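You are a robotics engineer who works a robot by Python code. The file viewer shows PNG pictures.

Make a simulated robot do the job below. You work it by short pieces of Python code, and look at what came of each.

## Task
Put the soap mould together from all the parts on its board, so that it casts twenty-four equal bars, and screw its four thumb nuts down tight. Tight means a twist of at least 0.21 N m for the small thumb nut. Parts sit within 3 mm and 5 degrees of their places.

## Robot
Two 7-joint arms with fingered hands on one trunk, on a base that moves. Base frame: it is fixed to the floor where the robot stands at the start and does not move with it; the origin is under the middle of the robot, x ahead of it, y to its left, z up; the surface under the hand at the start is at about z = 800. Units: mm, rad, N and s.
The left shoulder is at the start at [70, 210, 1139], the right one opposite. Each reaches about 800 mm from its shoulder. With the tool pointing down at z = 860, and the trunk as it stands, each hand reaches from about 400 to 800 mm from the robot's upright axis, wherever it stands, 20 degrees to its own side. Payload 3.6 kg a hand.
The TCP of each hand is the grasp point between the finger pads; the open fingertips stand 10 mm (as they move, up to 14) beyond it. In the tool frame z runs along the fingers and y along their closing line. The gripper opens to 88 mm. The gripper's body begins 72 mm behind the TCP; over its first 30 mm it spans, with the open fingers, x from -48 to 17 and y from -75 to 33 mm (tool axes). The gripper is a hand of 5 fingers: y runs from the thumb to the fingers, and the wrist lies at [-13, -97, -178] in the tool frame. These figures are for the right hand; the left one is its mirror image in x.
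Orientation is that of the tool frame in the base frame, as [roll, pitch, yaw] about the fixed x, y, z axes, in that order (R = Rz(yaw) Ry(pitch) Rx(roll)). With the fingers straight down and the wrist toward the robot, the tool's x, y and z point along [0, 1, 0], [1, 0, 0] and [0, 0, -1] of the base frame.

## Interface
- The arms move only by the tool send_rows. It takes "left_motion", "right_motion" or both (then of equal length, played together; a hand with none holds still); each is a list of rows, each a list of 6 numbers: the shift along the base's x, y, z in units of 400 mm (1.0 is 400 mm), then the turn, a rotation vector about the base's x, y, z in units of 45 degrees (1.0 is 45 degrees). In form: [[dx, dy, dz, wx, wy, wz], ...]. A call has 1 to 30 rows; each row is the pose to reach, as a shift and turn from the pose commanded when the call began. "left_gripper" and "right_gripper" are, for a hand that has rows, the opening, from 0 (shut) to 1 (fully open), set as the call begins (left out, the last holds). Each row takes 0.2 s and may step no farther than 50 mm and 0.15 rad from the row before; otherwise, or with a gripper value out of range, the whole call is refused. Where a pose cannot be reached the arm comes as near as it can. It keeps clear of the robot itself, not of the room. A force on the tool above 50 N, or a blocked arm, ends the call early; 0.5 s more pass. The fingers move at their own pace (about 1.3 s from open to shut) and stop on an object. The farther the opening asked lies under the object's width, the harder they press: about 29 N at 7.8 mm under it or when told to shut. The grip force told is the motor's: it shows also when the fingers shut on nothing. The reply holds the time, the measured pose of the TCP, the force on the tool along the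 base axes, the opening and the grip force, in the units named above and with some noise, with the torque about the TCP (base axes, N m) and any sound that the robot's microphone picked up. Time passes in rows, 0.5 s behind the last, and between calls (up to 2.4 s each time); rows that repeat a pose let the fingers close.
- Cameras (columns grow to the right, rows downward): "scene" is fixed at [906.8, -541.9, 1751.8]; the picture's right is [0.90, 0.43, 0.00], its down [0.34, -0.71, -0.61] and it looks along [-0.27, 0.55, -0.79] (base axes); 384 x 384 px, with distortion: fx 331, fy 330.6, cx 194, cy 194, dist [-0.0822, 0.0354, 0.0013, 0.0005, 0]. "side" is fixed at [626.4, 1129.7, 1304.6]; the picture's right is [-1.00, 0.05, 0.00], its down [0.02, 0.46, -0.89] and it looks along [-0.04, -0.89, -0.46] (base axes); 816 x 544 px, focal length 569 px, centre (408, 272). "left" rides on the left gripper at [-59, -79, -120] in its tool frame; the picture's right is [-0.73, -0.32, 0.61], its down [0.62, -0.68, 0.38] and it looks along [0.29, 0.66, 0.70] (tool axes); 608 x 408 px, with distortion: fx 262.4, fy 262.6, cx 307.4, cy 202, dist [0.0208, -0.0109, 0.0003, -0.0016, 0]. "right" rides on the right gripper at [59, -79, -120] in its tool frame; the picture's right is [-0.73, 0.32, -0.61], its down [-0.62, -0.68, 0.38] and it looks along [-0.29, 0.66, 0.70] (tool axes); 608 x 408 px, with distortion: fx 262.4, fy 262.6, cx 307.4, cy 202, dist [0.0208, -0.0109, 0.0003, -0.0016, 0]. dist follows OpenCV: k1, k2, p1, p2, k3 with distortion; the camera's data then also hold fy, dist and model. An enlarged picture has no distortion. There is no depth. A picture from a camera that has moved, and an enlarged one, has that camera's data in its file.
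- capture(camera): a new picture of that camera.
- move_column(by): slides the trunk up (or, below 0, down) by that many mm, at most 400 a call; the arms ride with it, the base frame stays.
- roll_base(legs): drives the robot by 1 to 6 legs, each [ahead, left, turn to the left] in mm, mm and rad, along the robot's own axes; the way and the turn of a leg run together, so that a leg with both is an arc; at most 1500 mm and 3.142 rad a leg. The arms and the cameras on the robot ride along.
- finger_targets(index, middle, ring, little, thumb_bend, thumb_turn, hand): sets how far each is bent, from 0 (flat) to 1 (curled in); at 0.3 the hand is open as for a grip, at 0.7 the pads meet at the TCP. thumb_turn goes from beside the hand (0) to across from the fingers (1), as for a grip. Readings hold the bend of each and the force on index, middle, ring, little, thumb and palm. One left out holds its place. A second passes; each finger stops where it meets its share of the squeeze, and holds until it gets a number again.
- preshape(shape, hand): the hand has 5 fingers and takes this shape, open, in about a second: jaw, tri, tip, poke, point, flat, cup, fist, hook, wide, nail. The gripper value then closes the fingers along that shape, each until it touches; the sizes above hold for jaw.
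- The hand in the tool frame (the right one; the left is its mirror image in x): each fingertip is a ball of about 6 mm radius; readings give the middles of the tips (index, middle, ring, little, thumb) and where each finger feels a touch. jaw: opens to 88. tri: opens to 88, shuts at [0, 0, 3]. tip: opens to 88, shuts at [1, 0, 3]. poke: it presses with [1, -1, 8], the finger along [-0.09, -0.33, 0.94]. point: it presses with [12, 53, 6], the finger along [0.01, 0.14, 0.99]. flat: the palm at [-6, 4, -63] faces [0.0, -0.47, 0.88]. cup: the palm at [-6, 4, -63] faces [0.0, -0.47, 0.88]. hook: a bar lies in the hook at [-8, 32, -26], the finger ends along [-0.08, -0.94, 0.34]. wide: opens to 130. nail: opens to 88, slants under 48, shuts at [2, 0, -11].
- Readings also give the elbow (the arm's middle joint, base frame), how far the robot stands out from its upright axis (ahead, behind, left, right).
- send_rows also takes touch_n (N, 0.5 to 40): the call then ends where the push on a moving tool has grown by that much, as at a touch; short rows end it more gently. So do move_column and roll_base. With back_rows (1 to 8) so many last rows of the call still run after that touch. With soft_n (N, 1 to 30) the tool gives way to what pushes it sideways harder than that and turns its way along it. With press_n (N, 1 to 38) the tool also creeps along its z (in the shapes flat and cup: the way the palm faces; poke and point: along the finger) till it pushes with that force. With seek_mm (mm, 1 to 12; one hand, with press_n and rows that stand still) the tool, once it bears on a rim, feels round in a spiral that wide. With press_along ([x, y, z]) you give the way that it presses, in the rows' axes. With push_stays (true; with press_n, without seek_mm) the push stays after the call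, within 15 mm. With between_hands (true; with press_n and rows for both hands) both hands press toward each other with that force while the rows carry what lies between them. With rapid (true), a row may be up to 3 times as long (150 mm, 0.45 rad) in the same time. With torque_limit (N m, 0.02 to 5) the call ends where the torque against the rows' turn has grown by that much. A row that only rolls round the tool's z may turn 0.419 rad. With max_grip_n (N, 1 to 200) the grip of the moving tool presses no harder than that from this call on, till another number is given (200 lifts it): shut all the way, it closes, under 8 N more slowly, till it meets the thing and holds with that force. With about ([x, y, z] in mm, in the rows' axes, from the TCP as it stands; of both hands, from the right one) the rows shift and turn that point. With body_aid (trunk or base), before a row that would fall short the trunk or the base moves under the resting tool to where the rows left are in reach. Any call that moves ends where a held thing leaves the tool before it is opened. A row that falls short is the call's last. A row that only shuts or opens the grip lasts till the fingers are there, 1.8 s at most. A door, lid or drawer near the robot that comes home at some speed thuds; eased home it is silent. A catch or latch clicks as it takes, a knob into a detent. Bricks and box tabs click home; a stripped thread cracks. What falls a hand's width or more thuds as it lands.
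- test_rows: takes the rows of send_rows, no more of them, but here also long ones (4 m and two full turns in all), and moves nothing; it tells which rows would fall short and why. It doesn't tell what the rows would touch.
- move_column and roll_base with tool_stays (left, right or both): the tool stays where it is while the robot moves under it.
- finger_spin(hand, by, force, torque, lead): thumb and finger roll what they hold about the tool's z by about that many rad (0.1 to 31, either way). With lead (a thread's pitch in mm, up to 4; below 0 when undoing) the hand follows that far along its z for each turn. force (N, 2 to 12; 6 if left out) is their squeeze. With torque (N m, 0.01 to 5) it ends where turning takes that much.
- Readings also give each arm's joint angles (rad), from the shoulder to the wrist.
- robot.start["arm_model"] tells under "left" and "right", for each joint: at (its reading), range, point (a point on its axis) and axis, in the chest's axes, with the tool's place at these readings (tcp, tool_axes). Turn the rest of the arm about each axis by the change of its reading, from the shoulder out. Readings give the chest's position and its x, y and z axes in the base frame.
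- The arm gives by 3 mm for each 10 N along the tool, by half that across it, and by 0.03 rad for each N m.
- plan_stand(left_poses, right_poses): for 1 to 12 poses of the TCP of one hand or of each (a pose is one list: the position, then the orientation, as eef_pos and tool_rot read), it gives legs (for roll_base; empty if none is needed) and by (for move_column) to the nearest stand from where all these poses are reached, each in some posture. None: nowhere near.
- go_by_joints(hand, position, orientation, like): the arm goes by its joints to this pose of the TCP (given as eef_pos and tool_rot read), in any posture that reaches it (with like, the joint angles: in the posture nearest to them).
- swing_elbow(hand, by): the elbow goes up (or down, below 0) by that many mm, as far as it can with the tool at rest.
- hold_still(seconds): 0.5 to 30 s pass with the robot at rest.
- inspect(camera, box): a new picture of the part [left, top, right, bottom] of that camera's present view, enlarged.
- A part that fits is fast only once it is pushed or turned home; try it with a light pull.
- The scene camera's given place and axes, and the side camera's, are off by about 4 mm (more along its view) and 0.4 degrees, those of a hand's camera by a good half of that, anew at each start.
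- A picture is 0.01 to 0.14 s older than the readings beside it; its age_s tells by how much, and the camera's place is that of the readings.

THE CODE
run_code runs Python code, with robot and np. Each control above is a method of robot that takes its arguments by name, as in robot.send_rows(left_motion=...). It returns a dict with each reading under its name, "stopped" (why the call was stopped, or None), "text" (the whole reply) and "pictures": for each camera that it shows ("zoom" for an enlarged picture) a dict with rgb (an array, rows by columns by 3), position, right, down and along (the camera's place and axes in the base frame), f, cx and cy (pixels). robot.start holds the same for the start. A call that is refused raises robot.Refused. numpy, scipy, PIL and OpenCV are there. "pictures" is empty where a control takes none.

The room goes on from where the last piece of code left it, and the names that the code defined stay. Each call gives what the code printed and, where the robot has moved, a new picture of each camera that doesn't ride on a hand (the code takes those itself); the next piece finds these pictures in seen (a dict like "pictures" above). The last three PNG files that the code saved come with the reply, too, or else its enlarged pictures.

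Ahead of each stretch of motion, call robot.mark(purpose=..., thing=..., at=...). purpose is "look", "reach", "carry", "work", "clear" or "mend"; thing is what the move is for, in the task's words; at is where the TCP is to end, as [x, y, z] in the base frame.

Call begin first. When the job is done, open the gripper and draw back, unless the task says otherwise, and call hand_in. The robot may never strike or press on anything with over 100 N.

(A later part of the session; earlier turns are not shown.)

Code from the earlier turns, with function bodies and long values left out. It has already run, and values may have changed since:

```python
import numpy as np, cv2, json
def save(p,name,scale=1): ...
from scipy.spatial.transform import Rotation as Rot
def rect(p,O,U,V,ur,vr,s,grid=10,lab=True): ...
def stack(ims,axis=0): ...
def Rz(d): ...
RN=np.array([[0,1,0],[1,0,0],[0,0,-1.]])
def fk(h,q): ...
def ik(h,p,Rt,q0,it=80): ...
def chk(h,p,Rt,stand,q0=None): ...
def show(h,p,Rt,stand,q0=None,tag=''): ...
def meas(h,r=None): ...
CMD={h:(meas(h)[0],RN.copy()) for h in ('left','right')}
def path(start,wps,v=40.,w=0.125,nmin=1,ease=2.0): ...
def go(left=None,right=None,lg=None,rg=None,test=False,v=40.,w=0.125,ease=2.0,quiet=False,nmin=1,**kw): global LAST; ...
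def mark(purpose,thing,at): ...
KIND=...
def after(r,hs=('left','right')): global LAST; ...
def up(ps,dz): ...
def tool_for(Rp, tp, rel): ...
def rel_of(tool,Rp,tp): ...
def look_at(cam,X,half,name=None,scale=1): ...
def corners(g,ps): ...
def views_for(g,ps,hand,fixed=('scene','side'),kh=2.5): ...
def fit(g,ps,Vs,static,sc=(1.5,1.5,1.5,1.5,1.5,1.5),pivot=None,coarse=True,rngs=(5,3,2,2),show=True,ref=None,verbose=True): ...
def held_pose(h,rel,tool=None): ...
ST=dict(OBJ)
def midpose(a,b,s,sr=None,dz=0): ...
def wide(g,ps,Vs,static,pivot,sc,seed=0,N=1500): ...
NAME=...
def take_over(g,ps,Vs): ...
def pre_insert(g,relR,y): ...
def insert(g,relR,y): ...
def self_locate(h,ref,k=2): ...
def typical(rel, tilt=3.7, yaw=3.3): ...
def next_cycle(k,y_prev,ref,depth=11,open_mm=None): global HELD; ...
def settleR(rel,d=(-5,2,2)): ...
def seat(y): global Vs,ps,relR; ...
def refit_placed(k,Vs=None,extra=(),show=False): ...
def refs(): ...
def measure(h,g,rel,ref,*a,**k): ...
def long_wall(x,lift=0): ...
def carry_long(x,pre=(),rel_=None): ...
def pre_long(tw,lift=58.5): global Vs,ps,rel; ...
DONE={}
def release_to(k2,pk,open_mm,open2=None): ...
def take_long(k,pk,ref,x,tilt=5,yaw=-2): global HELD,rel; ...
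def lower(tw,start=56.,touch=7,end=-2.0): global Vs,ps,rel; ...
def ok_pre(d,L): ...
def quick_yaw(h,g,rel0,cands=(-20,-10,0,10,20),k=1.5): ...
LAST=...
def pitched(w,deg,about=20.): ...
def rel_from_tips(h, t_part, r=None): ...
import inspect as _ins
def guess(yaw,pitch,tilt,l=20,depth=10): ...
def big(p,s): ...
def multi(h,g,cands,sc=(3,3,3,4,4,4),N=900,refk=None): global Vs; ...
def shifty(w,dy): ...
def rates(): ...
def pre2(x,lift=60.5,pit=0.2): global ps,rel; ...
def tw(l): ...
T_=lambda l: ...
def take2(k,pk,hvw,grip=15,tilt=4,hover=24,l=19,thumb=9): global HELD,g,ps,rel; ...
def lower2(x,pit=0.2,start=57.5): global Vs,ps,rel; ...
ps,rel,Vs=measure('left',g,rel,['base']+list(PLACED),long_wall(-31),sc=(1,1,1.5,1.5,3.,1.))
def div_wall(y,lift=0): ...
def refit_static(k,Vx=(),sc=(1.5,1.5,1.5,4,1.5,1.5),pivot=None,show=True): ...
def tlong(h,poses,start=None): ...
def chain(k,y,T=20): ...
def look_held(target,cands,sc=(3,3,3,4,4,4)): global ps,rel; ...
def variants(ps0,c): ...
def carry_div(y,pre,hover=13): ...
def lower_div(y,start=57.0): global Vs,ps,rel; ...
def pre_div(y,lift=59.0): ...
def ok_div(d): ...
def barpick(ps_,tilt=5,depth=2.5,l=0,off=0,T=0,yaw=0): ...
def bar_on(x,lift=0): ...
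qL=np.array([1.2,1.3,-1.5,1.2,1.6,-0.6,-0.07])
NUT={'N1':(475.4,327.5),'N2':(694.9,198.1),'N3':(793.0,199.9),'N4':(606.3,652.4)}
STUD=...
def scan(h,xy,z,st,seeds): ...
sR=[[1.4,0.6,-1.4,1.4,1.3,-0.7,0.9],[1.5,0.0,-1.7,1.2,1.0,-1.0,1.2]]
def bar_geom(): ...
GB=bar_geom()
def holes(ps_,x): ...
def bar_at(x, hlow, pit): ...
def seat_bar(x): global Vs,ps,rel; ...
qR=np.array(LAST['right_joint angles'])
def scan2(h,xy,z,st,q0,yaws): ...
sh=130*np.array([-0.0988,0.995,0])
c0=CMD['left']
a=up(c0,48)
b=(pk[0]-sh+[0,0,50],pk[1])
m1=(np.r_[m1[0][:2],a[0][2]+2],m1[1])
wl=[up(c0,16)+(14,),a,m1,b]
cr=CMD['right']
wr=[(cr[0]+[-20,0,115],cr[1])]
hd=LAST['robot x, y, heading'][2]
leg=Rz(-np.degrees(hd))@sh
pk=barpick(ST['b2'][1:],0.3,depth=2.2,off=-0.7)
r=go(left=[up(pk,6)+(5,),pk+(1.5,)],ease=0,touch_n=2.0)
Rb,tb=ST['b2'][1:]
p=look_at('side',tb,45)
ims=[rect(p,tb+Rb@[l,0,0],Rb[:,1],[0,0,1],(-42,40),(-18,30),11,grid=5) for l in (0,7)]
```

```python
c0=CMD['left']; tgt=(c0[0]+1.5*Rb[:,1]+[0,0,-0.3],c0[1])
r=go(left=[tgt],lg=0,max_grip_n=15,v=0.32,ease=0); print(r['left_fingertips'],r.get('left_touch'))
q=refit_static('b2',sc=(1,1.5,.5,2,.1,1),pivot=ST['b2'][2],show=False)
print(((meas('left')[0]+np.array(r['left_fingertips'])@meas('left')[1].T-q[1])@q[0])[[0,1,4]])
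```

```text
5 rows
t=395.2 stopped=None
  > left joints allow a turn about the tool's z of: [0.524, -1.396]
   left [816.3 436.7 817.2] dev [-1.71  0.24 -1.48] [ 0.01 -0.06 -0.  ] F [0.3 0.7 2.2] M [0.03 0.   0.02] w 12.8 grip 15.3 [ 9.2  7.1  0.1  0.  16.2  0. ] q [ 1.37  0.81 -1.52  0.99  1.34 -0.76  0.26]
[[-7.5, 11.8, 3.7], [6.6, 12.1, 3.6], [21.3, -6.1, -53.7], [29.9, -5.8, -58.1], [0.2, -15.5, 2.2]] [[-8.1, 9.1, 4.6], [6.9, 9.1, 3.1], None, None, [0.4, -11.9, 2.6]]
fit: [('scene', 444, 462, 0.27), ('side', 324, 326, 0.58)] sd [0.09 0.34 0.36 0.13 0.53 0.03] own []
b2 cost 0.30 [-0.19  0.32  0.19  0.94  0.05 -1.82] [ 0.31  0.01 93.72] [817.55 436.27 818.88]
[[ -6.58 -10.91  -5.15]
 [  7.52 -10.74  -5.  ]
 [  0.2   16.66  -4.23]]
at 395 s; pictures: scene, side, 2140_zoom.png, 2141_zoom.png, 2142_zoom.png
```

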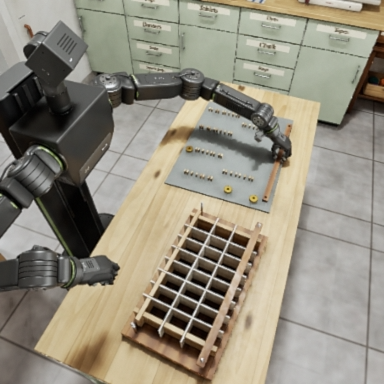

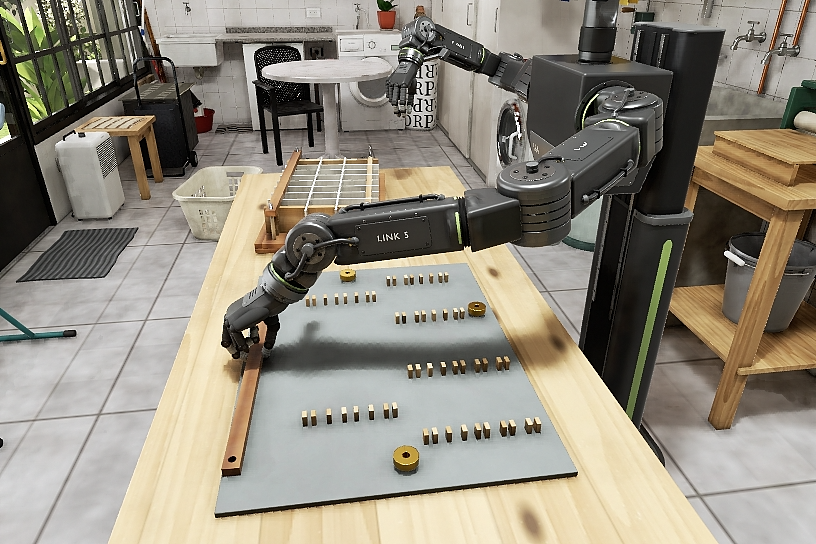

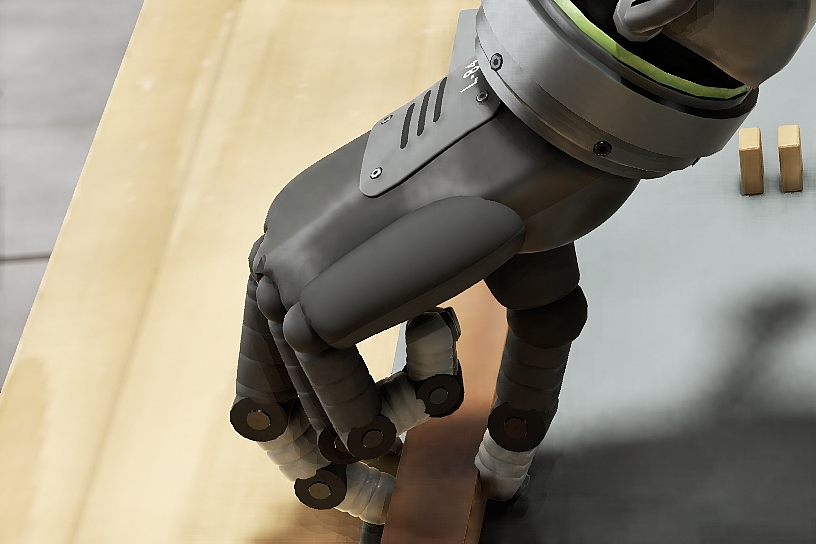

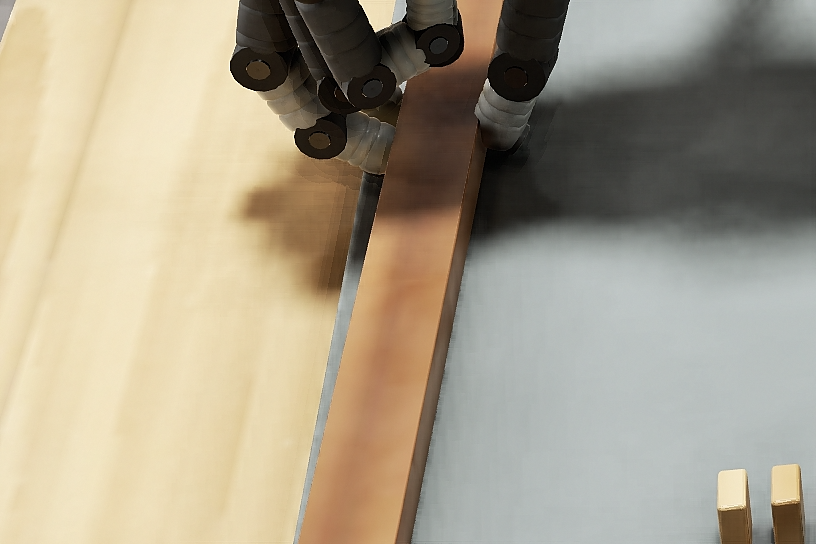

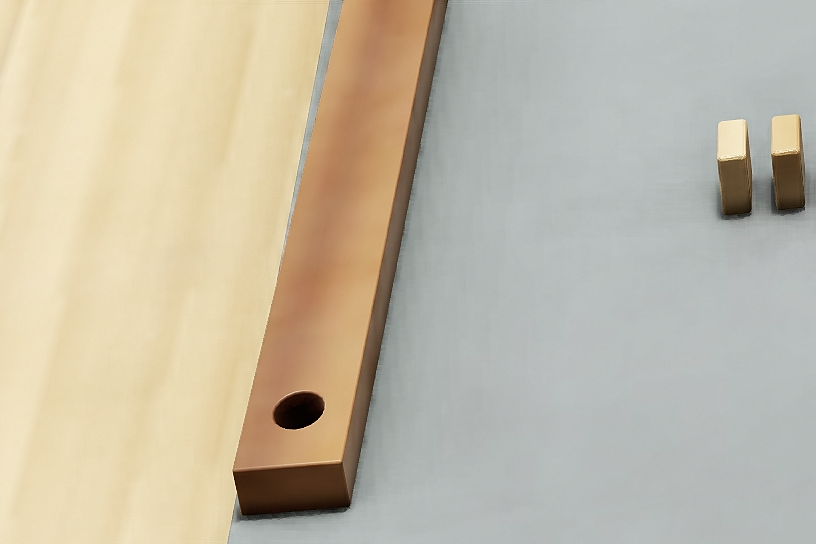

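```python
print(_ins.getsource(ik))
stand=(166.6,-7.8,np.degrees(0.094),-55); qR=np.array(LAST['right_joint angles'])
tR=(np.array([610,-420,1005.]),Rz(25)@RN); qT=show('right',*tR,stand,np.array([1.8,0.9,-1.6,1.8,1.6,-1.0,0.2])); print(qR)
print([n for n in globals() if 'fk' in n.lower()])
```

```text
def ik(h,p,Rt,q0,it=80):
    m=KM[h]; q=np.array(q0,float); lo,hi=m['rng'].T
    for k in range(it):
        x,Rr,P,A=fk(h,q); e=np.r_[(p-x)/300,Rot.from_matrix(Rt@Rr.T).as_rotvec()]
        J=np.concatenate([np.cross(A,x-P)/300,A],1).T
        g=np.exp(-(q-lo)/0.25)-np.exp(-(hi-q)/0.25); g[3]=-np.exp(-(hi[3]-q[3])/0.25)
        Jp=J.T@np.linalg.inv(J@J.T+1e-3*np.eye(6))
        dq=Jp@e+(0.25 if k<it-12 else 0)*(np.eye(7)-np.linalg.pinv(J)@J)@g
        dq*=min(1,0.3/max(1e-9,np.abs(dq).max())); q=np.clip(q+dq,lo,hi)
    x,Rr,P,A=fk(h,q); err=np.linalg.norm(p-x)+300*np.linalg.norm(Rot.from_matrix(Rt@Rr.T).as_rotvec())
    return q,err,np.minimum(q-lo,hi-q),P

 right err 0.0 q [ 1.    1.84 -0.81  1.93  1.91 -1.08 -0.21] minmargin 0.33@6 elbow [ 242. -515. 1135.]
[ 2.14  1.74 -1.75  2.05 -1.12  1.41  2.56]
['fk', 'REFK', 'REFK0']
at 395 s; pictures: none, as the robot has not moved
```

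```python
def sweep(h,q0,q1,st):
    B=Rz(st[2]); o=np.array([st[0]+2,st[1],1139.4+st[3]]); s_=1 if h=='right' else -1
    for s in np.linspace(0,1,9):
        x,Rr,P,A=fk(h,q0+(q1-q0)*s); x=B@x+o; Rr=B@Rr; print('%.2f'%s,x.round(0),'z',Rr[:,2].round(2),'cam',(x+Rr@[59*s_,-79,-120]).round(0),'elbow',(B@P[3]+o).round(0))
sweep('right',qR,qT,stand)
q2=show('right',*tR,stand,np.array([2.1,1.6,-1.8,2.0,1.9,-1.0,0.0]))
```

```text
0.00 [ 563. -343. 1001.] z [ 0.01 -0.   -1.  ] cam [ 472. -382. 1120.] elbow [ 268. -519. 1068.]
0.12 [ 585. -290. 1056.] z [ 0.26  0.36 -0.9 ] cam [ 477. -379. 1123.] elbow [ 261. -519. 1072.]
0.25 [ 616. -276. 1128.] z [ 0.51  0.58 -0.64] cam [ 493. -371. 1132.] elbow [ 255. -520. 1077.]
0.38 [ 656. -306. 1186.] z [ 0.74  0.55 -0.39] cam [ 518. -366. 1148.] elbow [ 249. -520. 1084.]
0.50 [ 695. -365. 1204.] z [ 0.88  0.34 -0.32] cam [ 547. -374. 1159.] elbow [ 244. -519. 1093.]
0.62 [ 719. -424. 1173.] z [ 0.87  0.09 -0.48] cam [ 568. -389. 1156.] elbow [ 241. -519. 1102.]
0.75 [ 713. -457. 1110.] z [ 0.68 -0.04 -0.73] cam [ 571. -400. 1140.] elbow [ 240. -518. 1113.]
0.88 [ 674. -453. 1045.] z [ 0.35 -0.05 -0.94] cam [ 551. -402. 1124.] elbow [ 240. -517. 1124.]
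1.00 [ 610. -420. 1005.] z [-0. -0. -1.] cam [ 513. -400. 1125.] elbow [ 242. -515. 1135.]
 right err 0.0 q [ 1.08  1.83 -0.86  1.93  1.89 -1.11 -0.2 ] minmargin 0.31@6 elbow [ 244. -517. 1127.]
at 395 s; pictures: none, as the robot has not moved
```

```python
mark('clear','clamp bar',tR[0])
r=robot.go_by_joints(hand='right',position=[float(x) for x in tR[0]],orientation=[float(x) for x in Rot.from_matrix(tR[1]).as_euler('xyz')],like=[float(x) for x in q2]); keepL=CMD['left']; after(r); CMD['left']=(CMD['left'][0],keepL[1])
assert r['left_finger forces'][4]>10
q=refit_static('b2',sc=(1,1.5,.5,2,.1,2),pivot=ST['b2'][2],show=False)
gk=ST.pop('b2')[0]; rel=rel_of(CMD['left'],*q); HELD=dict(k='b2',g=gk,rel=rel); g=gk
c0=CMD['left']; hv=tool_for(*bar_on(-97,36),rel); c1=(c0[0]+[-12,-40,110],c0[1]); top=up(hv,22)
wl=[up(c0,16)+(8,),c1+(26,),midpose(c1,top,0.2,0.2,20),midpose(c1,top,0.92,0.97,2),hv+(14,)]
for p_ in path(c0,wl,v=34): C=corners(g,held_pose('left',rel,p_)); print(C[1].round(0),end=' ')
r=go(left=wl,v=34,test=True)
```

```text
t=399.2 stopped=None
   left [817.1 436.2 818.2] dev [0. 0. 0.] [0. 0. 0.] F [0.1 0.1 2.1] M [-0.05 -0.01 -0.01] w 12.2 grip 15.1 [ 9.1  6.6  0.   0.  15.9  0. ] q [ 1.36  0.81 -1.5   0.98  1.33 -0.77  0.26]
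   right [ 609.4 -420.2 1004.2] dev [0. 0. 0.] [0. 0. 0.] F [ 0.7 -0.1 -0.3] M [0.04 0.01 0.  ] w 26.8 grip 0.0 [0.  0.  0.  0.  0.1 0.1] q [ 1.1   1.84 -0.9   1.93  1.9  -1.09 -0.22]
base [166.6, -7.8, 0.094] chest [170.2, -5.7, 1089.0]
fit: [('scene', 446, 460, 0.24), ('side', 315, 323, 0.6)] sd [0.09 0.34 0.31 0.12 0.53 0.03] own []
b2 cost 0.29 [-1.24  0.65  0.05  0.94 -0.01 -1.73] [ 0.31 -0.05 93.8 ] [817.33 435.19 818.74]
[842. 210. 809.] [842. 210. 814.] [842. 208. 826.] [839. 201. 845.] [836. 191. 868.] [834. 181. 891.] [829. 167. 911.] [822. 142. 922.] [813. 111. 929.] [804.  79. 936.] [795.  47. 940.] [786.  15. 940.] [777. -17. 940.] [768. -50. 940.] [758. -82. 940.] [ 749. -114.  939.] [ 740. -147.  939.] [ 731. -179.  939.] [ 722. -211.  939.] [ 712. -244.  938.] [ 703. -276.  938.] [ 694. -308.  938.] [ 686. -337.  937.] [ 680. -357.  933.] [ 677. -369.  927.] [ 674. -381.  921.] [ 671. -390.  917.] [ 670. -393.  915.] 28 rows; every row is in reach
left fingertips at the last pose, as now bent (base frame): [[672.0, -173.0, 922.0], [672.0, -158.0, 923.0], [654.0, -144.0, 981.0], [653.0, -134.0, 985.0], [645.0, -167.0, 924.0]]
at 399 s; pictures: scene, side, 2149_zoom.png, 2150_zoom.png, 2151_zoom.png
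```

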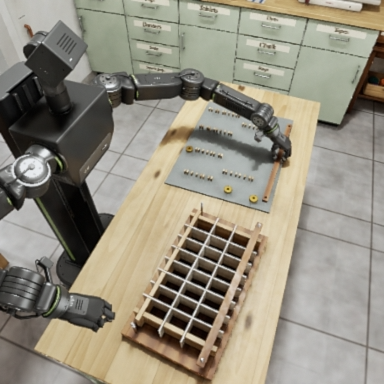

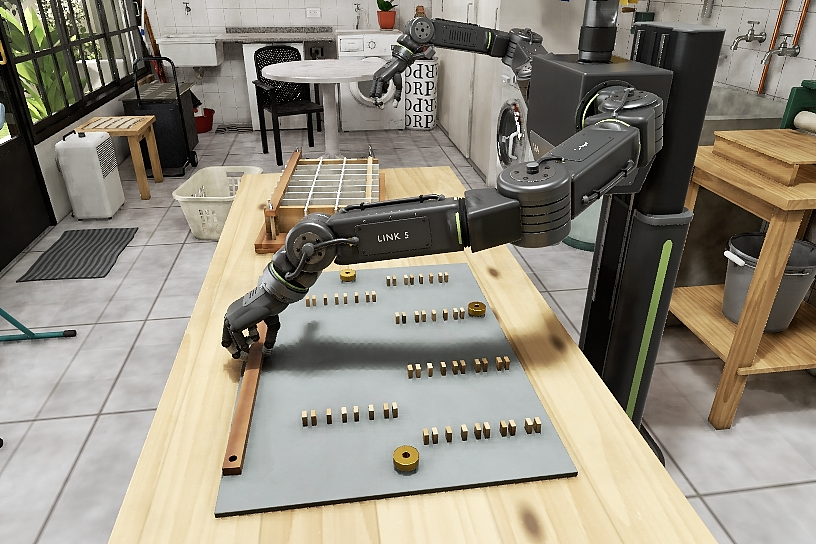

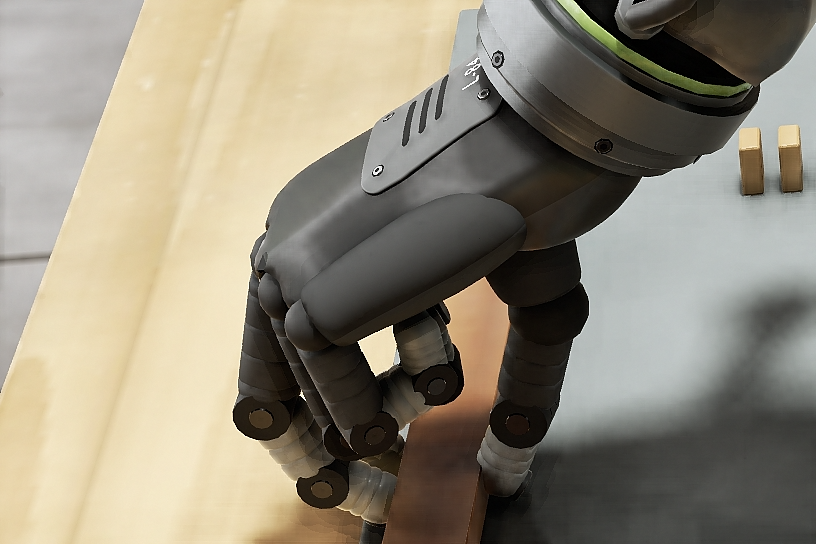

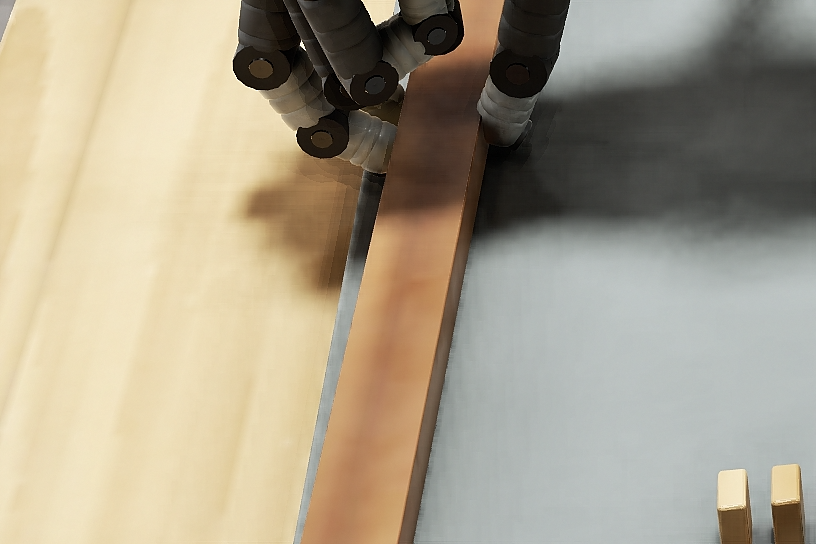

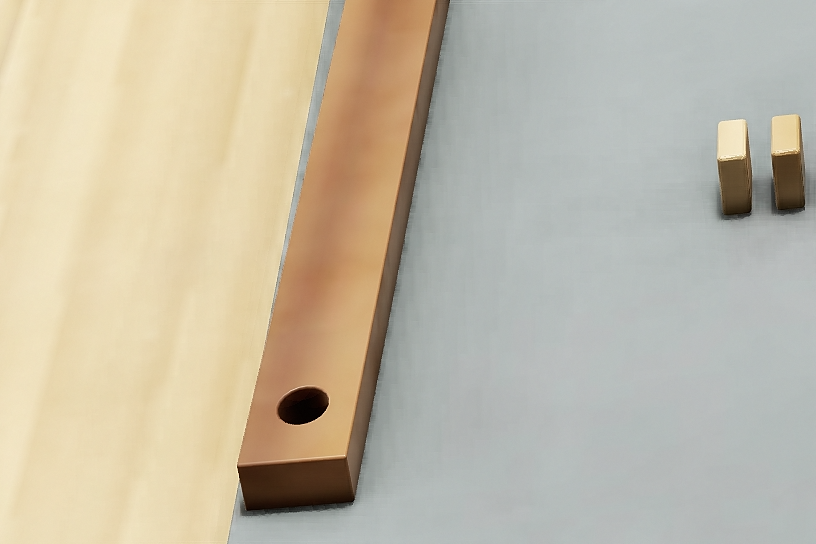

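```python
mark('carry',NAME['b2'],hv[0]); r=go(left=wl,v=34); print(np.array(r['left_fingertips'])[[0,1,4]].tolist())
REFK=['base','n4','f2','L1','L2','L3','L4','b1']
d=look_held(bar_on(-97),variants(held_pose('left',rel),meas('left')[0]),sc=(2,2,2,4,3,3)); print(holes(ps,-97))
```

```text
28 rows
t=405.6 stopped=None
  > left joints allow a turn about the tool's z of: [2.094, -0.175]
   left [ 659.1 -166.5  925.4] dev [-0.54 -0.49 -1.28] [-0.29  0.12 -0.02] F [-0.3 -1.1 -0.4] M [-0.03 -0.03  0.01] w 11.5 grip 15.2 [ 8.8  5.9  0.   0.  14.6  0. ] q [ 1.86 -0.27 -1.8   1.38  1.22 -1.35  1.68]
[[-7.7, 11.3, 4.2], [8.8, 11.9, 3.1], [-0.2, -14.6, 3.5]]
costs [np.float64(0.25)]
fit: [('left', 234, 237, 0.34), ('scene', 506, 514, 0.25), ('side', 410, 434, 0.47)] sd [0.06 0.2  0.15 0.05 0.42 0.02] own [array([ 0.32,  0.1 , -0.34, -0.04,  0.08, -0.03])]
in-hand change [-0.14 -0.25 -0.07 -0.59 -0.1   0.42] to target [-1.02  0.83 34.49 -0.39  0.25  0.41] lowest 912.7
tips in part [[-5.9, -11.7, -4.4], [10.6, -11.9, -3.3], [1.0, 14.4, -4.0]]
[[ 0.77 -1.06 11.53]
 [-2.26 -1.08  9.7 ]]
at 406 s; pictures: scene, side, a.png, b.png
```

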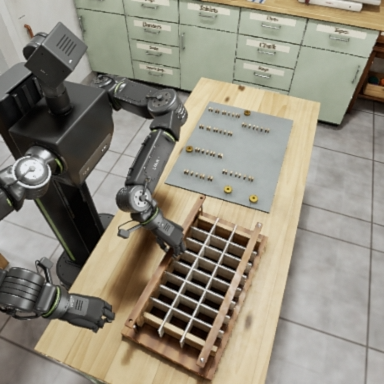

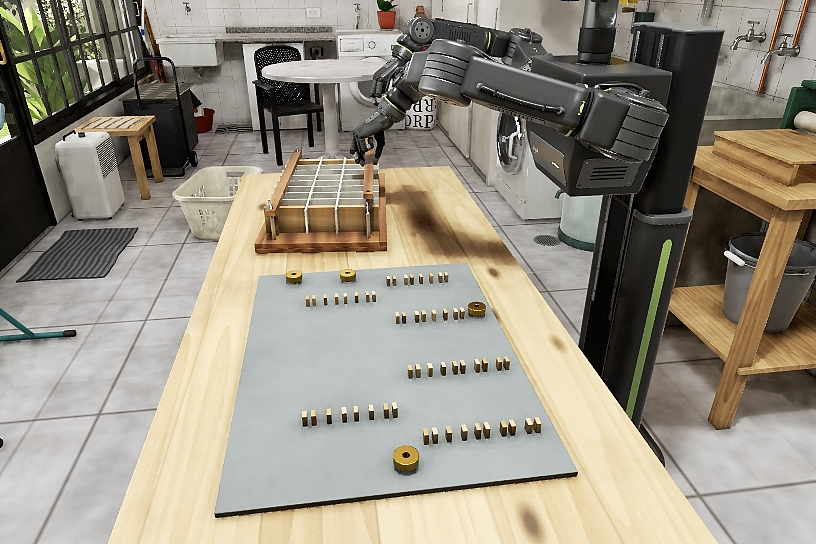

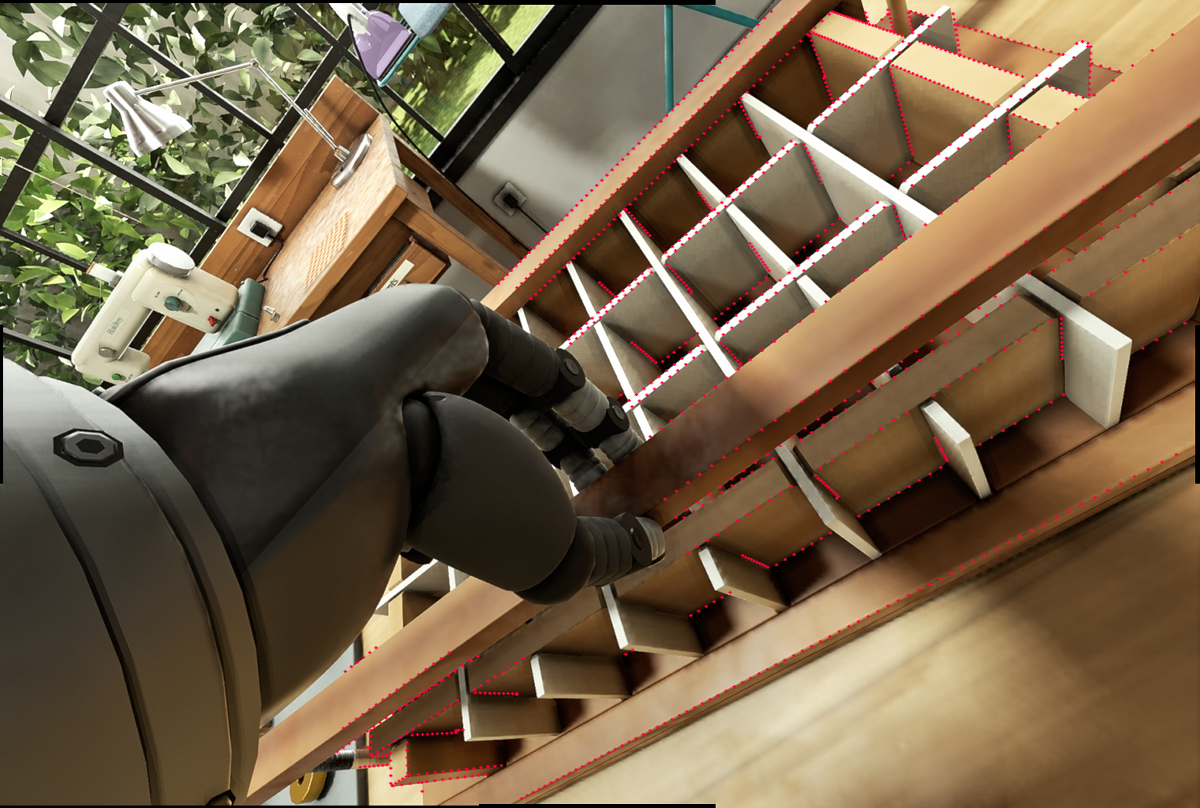

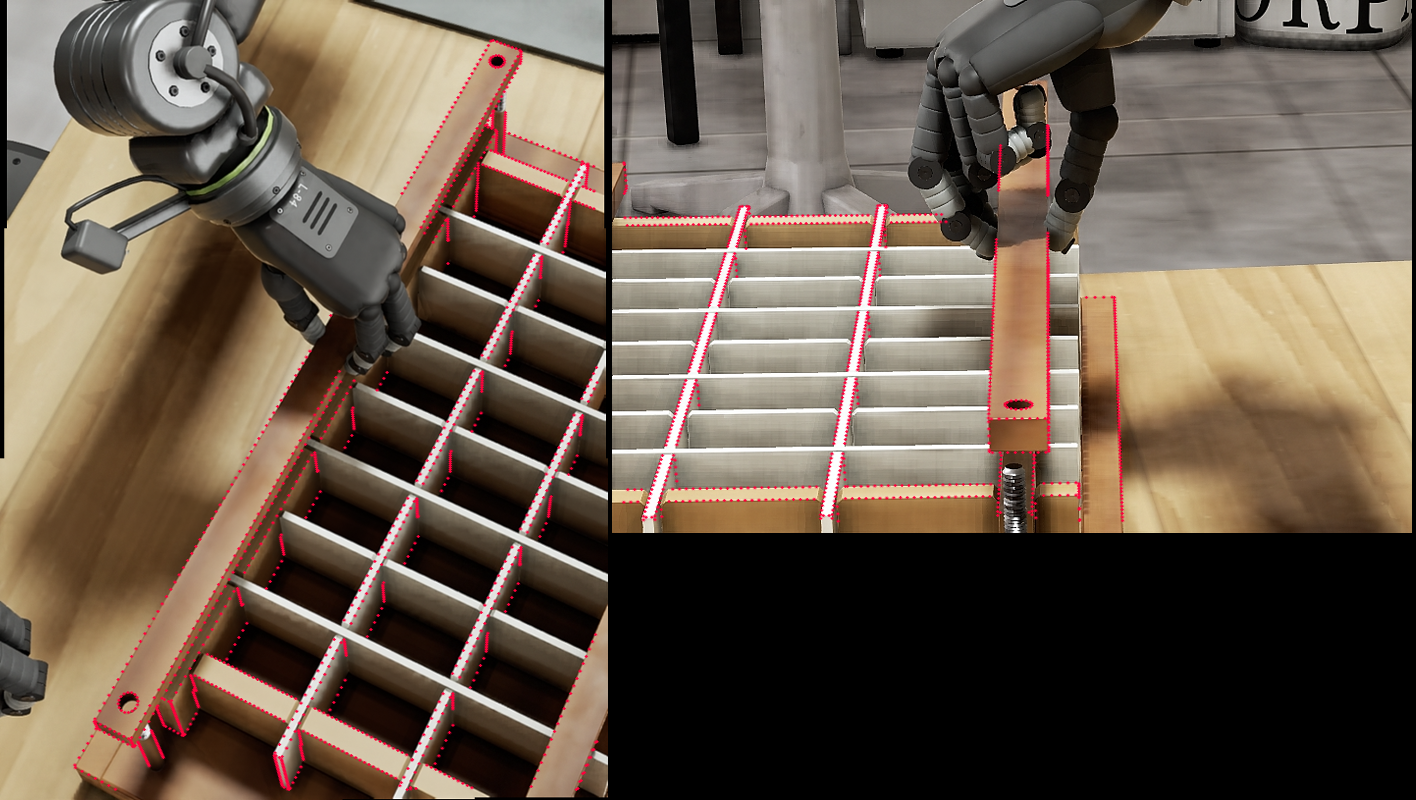

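```python
tg=tool_for(*bar_at(-97,2.8,-0.45),rel); mark('carry',NAME['b2'],tg[0])
r=go(left=[midpose(CMD['left'],tg,0.5,0.8),tg],v=2.5,w=0.02,ease=1.5)
d=look_held(bar_on(-97),[held_pose('left',rel)],sc=(1.5,1.5,1.5,2,1.5,1.5)); hh=holes(ps,-97); print(hh)
if np.abs(hh[:,:2]).max()<2.2 and hh[:,2].min()>0.8: print(seat_bar(-97))
```

```text
4 rows
t=406.7 stopped=None
  > left joints allow a turn about the tool's z of: [2.094, -0.175]
   left [ 660.6 -165.2  919.2] dev [1.21 0.77 0.08] [ 0.22 -0.15 -0.12] F [-0.6  0.5  0.2] M [ 0.01 -0.03 -0.01] w 11.5 grip 15.4 [ 8.8  5.9  0.   0.  14.6  0.1] q [ 1.8  -0.27 -1.76  1.37  1.18 -1.39  1.65]
costs [np.float64(0.26)]
fit: [('left', 223, 225, 0.39), ('scene', 512, 516, 0.36), ('side', 420, 439, 0.54)] sd [0.06 0.2  0.16 0.05 0.43 0.02] own [array([-0.24,  0.24, -0.52, -0.04,  0.07, -0.03])]
in-hand change [0.79 0.43 0.66 0.42 0.19 0.03] to target [ 1.52 -0.2  29.37  0.33 -0.42 -0.07] lowest 906.9
tips in part [[-7.1, -12.2, -5.4], [9.4, -12.4, -4.2], [-0.2, 13.9, -5.2]]
[[-0.12  1.62  3.92]
 [ 0.38  1.61  7.05]]
8 rows
t=408.8 stopped=None
  > left joints allow a turn about the tool's z of: [2.094, -0.175]
   left [ 660.3 -166.1  906.5] dev [0.47 0.65 0.94] [ 0.24 -0.13 -0.03] F [ 1.1  0.  -0.4] M [-0.02  0.   -0.01] w 11.5 grip 15.5 [ 9.1  6.1  0.   0.  14.6  0. ] q [ 1.78 -0.28 -1.79  1.37  1.15 -1.38  1.67]
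costs [np.float64(0.26)]
fit: [('left', 248, 251, 0.32), ('scene', 504, 515, 0.39), ('side', 414, 434, 0.53)] sd [0.06 0.2  0.15 0.05 0.41 0.02] own [array([ 0.81,  0.73, -1.64, -0.09,  0.2 , -0.07])]
in-hand change [ 0.63 -0.79 -1.83 -0.32 -0.27  0.03] to target [ 0.24  0.93 14.49 -0.29 -0.77  0.02] lowest 890.6
tips in part [[-6.7, -13.0, -3.3], [9.8, -13.2, -2.1], [0.2, 13.1, -3.0]]
[[ -0.78   0.42 -12.22]
 [ -0.95   0.38  -6.55]]
5 rows
t=410.5 stopped=None
  > left joints allow a turn about the tool's z of: [2.094, -0.175]
   left [ 660.3 -165.7  891.9] dev [1.25 1.58 0.27] [-0.05 -0.08 -0.06] F [-0.3 -0.7  0. ] M [0.   0.   0.04] w 11.5 grip 14.8 [ 9.   5.9  0.1  0.  14.9  0. ] q [ 1.69 -0.26 -1.76  1.37  1.06 -1.4   1.67]
costs [np.float64(0.3)]
fit: [('left', 231, 240, 0.58), ('scene', 498, 506, 0.42), ('side', 395, 410, 0.61)] sd [0.07 0.21 0.16 0.05 0.45 0.02] own [array([-0.06,  0.62, -1.61, -0.08,  0.05,  0.02])]
in-hand change [-1.68 -0.78 -0.55 -0.38 -0.04  0.12] to target [-0.13 -0.34  0.2  -0.36  0.02  0.08] lowest 879.3
tips in part [[-6.0, -11.7, -3.6], [9.1, -11.3, -2.8], [1.0, 14.4, -3.1]]
[[  0.73  -0.14 -23.62]
 [  0.11  -0.14 -23.74]]
True
at 410 s; pictures: scene, side, a.png, b.png
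```

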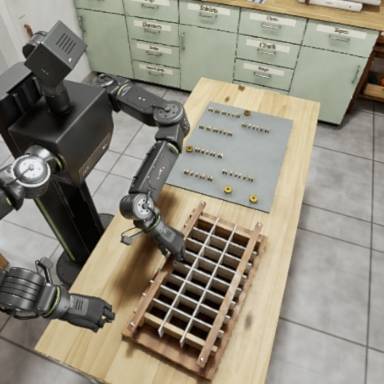

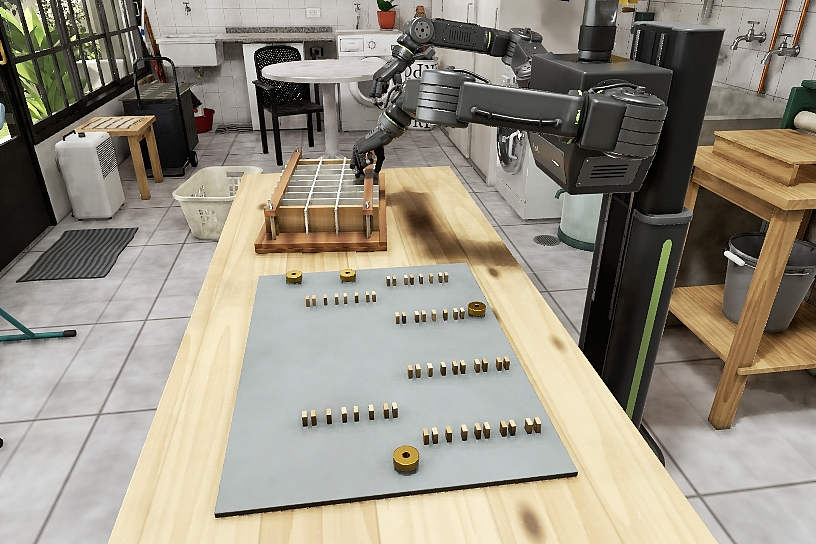

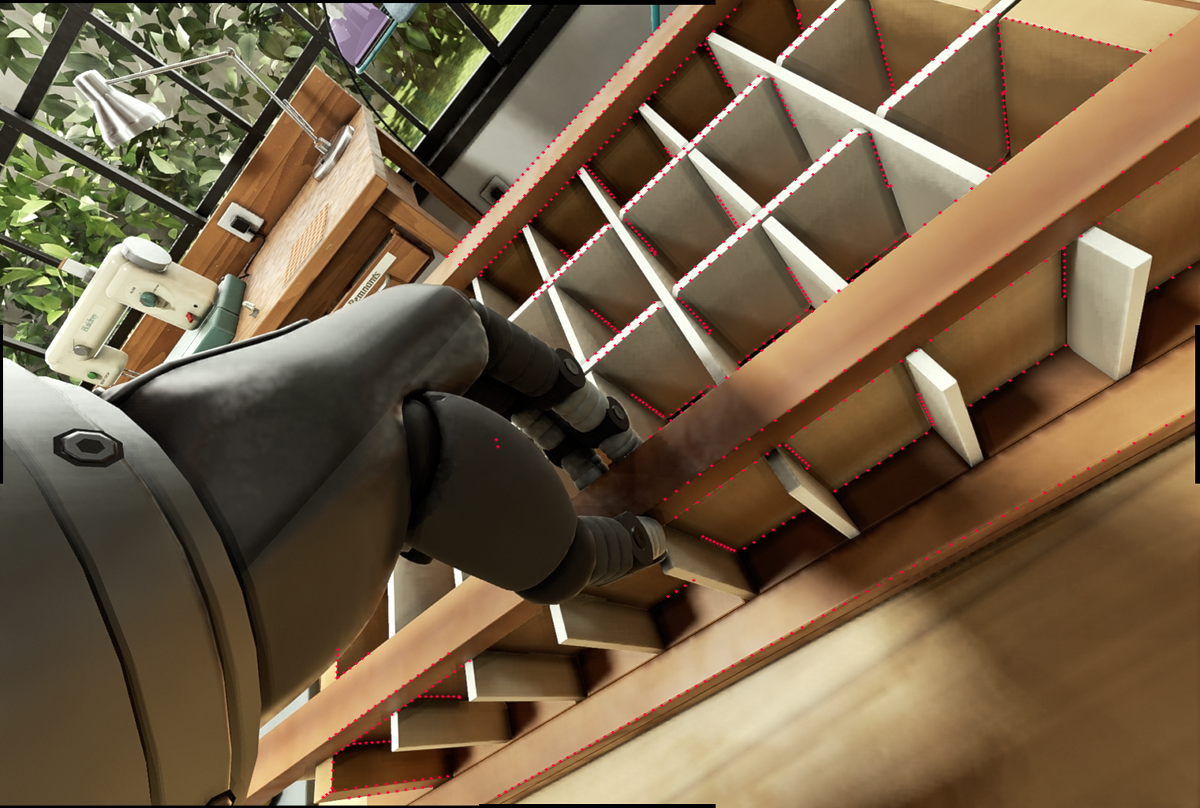

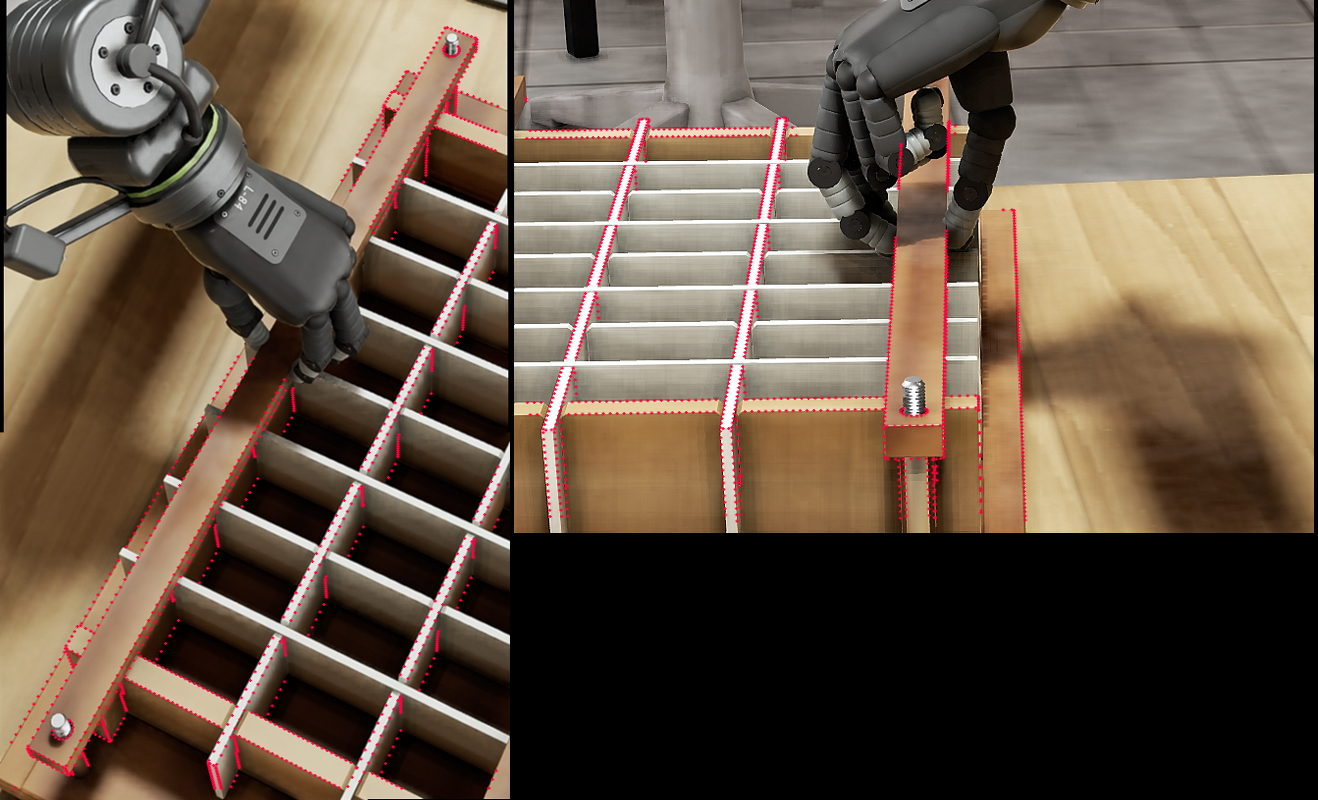

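```python
print(LAST['time_s'],CMD['left'][0],LAST['left_finger forces'])
ims=[];ims2=[]
for k,xy in NUT.items():
    X=np.r_[xy,822]; p=look_at('scene',X,40); ims.append(rect(p,X,[1,0,0],[0,1,0],(-24,24),(-24,24),8,grid=10))
    p=look_at('side',X-[0,0,6],30); dvec=(X-p['position']); u=np.r_[-dvec[1],dvec[0],0]; u/=-np.linalg.norm(u)
    ims2.append(rect(p,X,[1,0,0],[0,1,0],(-24,24),(-24,24),8,grid=10))
    if k=='N4': save(p,'b.png',1.2)
save(stack([stack(ims,1),stack(ims2,1)],0),'a.png')
```

```text
410.5 [ 658.61 -165.74  892.67] [9.0, 5.9, 0.1, 0.0, 14.9, 0.0]
at 410 s; pictures: b.png, a.png
```

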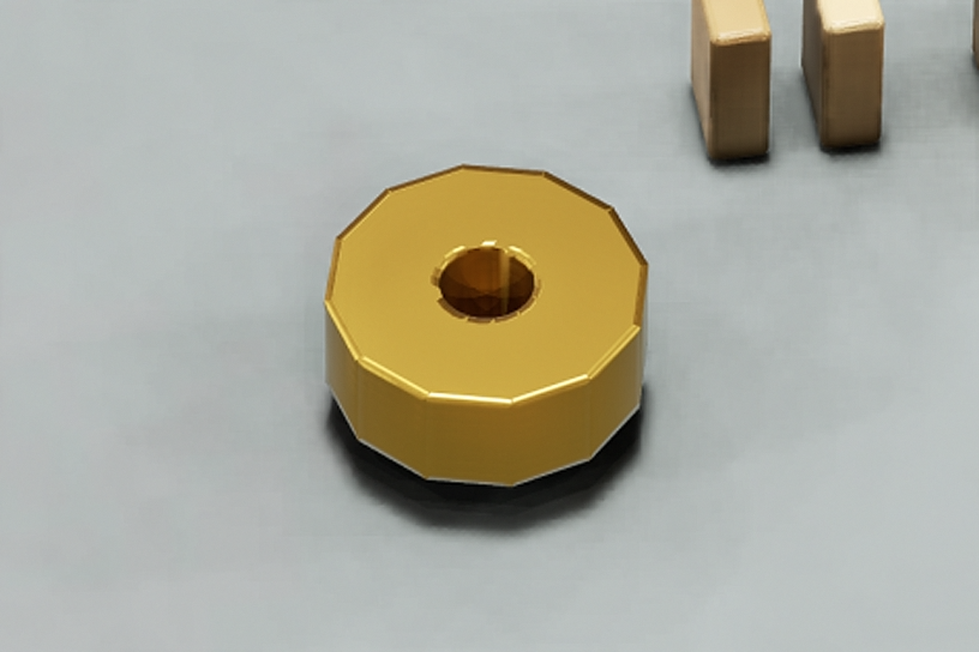

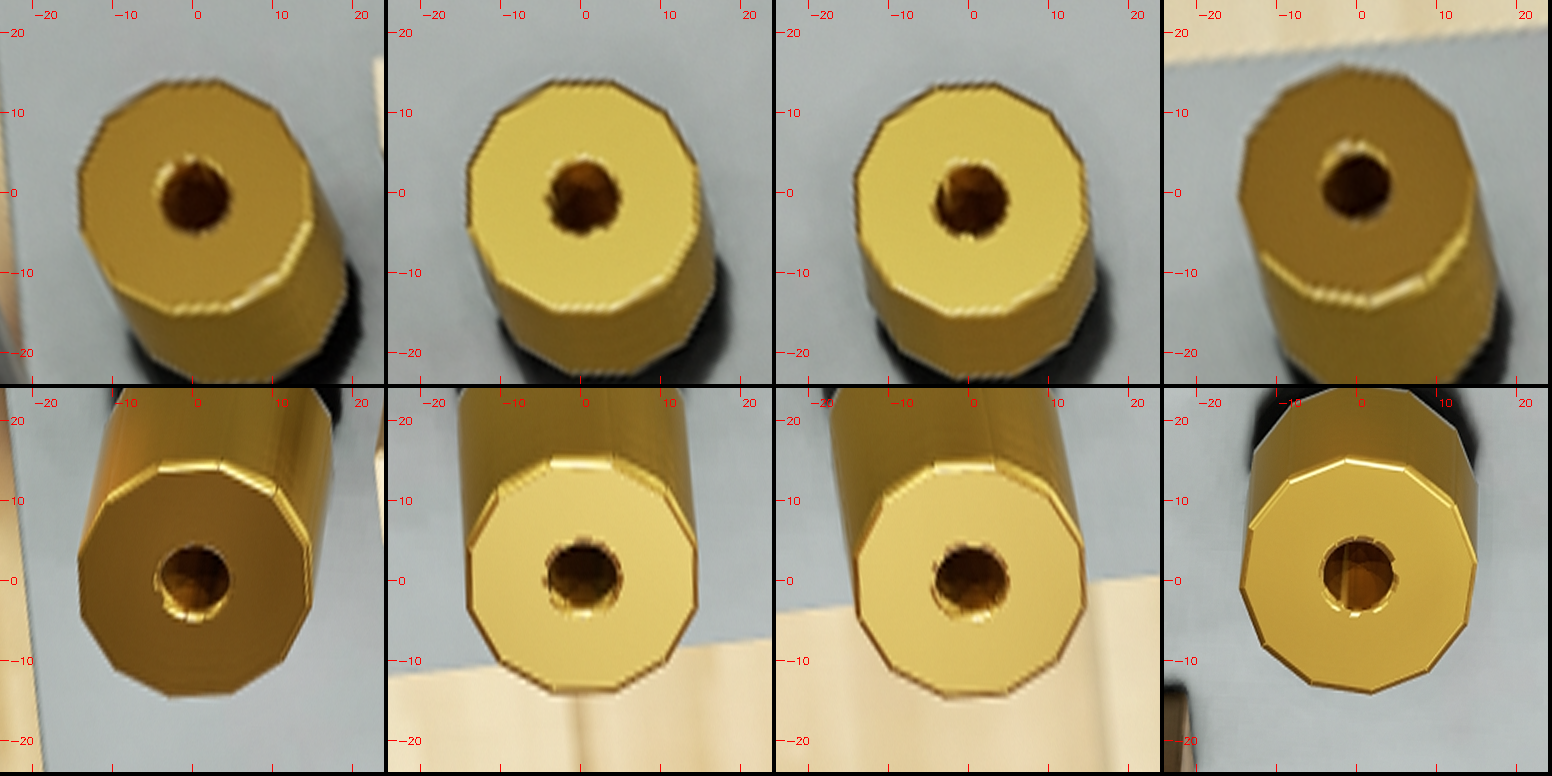

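```python
def nut_geom(R=15.0,H=11.0,rh=4.6):
    a=np.radians(15+30*np.arange(13)); E=[]
    for i in range(12):
        for z in (0,-H): E.append([[R*np.cos(a[i]),R*np.sin(a[i]),z],[R*np.cos(a[i+1]),R*np.sin(a[i+1]),z]])
    b=np.radians(45*np.arange(9))
    for i in range(8): E.append([[rh*np.cos(b[i]),rh*np.sin(b[i]),0],[rh*np.cos(b[i+1]),rh*np.sin(b[i+1]),0]])
    f=R*np.cos(np.radians(15)); s=R*np.sin(np.radians(15)); d=R*0.7071
    return dict(E=np.array(E),B=np.array([(-f,f,-s,s,-H,0),(-s,s,-f,f,-H,0),(-d,d,-d,d,-H,0)]),L=2*f,t=2*f,H=H)
X=np.r_[NUT['N4'],816]; p=look_at('side',X,30)
dvec=(X-p['position']); u=np.r_[-dvec[1],dvec[0],0]; u/=-np.linalg.norm(u); n_=np.r_[-dvec[:2],0]/np.linalg.norm(dvec[:2])
a=rect(p,np.r_[NUT['N4'][0],NUT['N4'][1]+0.7,0]+14.6*n_,u,[0,0,1],(-20,20),(798,830),16,grid=2)
X=np.r_[NUT['N2'],816]; p=look_at('side',X,30)
dvec=(X-p['position']); u=np.r_[-dvec[1],dvec[0],0]; u/=-np.linalg.norm(u); n_=np.r_[-dvec[:2],0]/np.linalg.norm(dvec[:2])
b=rect(p,np.r_[NUT['N2'],0]+14.5*n_,u,[0,0,1],(-20,20),(798,830),16,grid=2)
save(stack([a,b],1),'a.png')
```

```text
at 410 s; pictures: a.png
```

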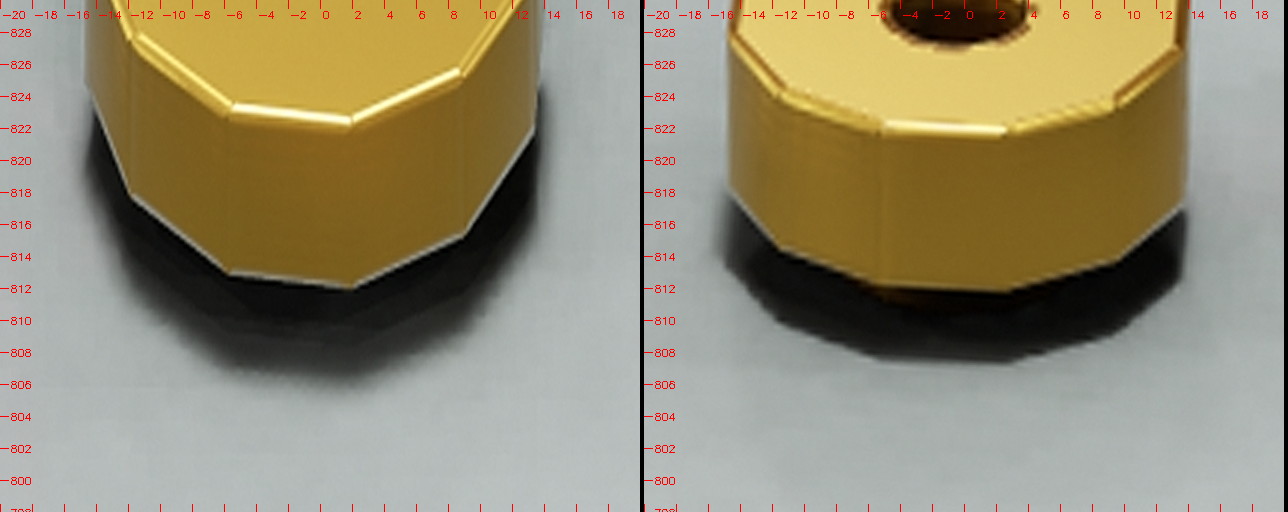

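```python
GN=nut_geom(14.9,10.3,4.6)
NP={}
for k,xy in NUT.items():
    p0=(Rz(0 if k!='N4' else -8),np.r_[xy,821.7]); V2=views_for(GN,p0,None); others=list(ST.values())
    p2,c=wide(GN,p0,V2,others,p0[1],(.7,.7,.5,.2,.2,5),N=600); p2=fit(GN,p2,V2,others,pivot=p0[1],sc=(1,1,1,.1,.1,5),coarse=False,show=(k=='N2'),ref=[])
    yw=np.degrees(Rot.from_matrix(p2[0]).as_euler('xyz')[2]); NP[k]=(Rz(yw),p2[1]); print(k,'%.2f'%c,p2[1],'yaw %.1f'%yw)
for k in NP: ST[k]=(GN,)+NP[k]; NAME[k]='thumb nut'; KIND[k]='nut'
```

```text
fit: [('scene', 106, 106, 0.27), ('side', 105, 106, 0.23)] sd [0.18 0.29 0.19 0.28 0.29 3.76] own []
N1 0.32 [475.71 326.87 821.83] yaw 2.7
fit: [('scene', 106, 106, 0.32), ('side', 106, 106, 0.22)] sd [0.18 0.28 0.18 0.29 0.29 4.19] own []
N2 0.36 [695.24 197.64 821.83] yaw -0.3
fit: [('scene', 105, 106, 0.39), ('side', 106, 106, 0.23)] sd [0.2  0.28 0.18 0.29 0.29 4.12] own []
N3 0.39 [793.43 198.99 821.81] yaw 2.2
fit: [('scene', 105, 106, 0.29), ('side', 106, 106, 0.26)] sd [0.11 0.26 0.27 0.27 0.29 2.33] own []
N4 0.34 [606.48 653.   822.2 ] yaw -9.0
at 410 s; pictures: b.png
```

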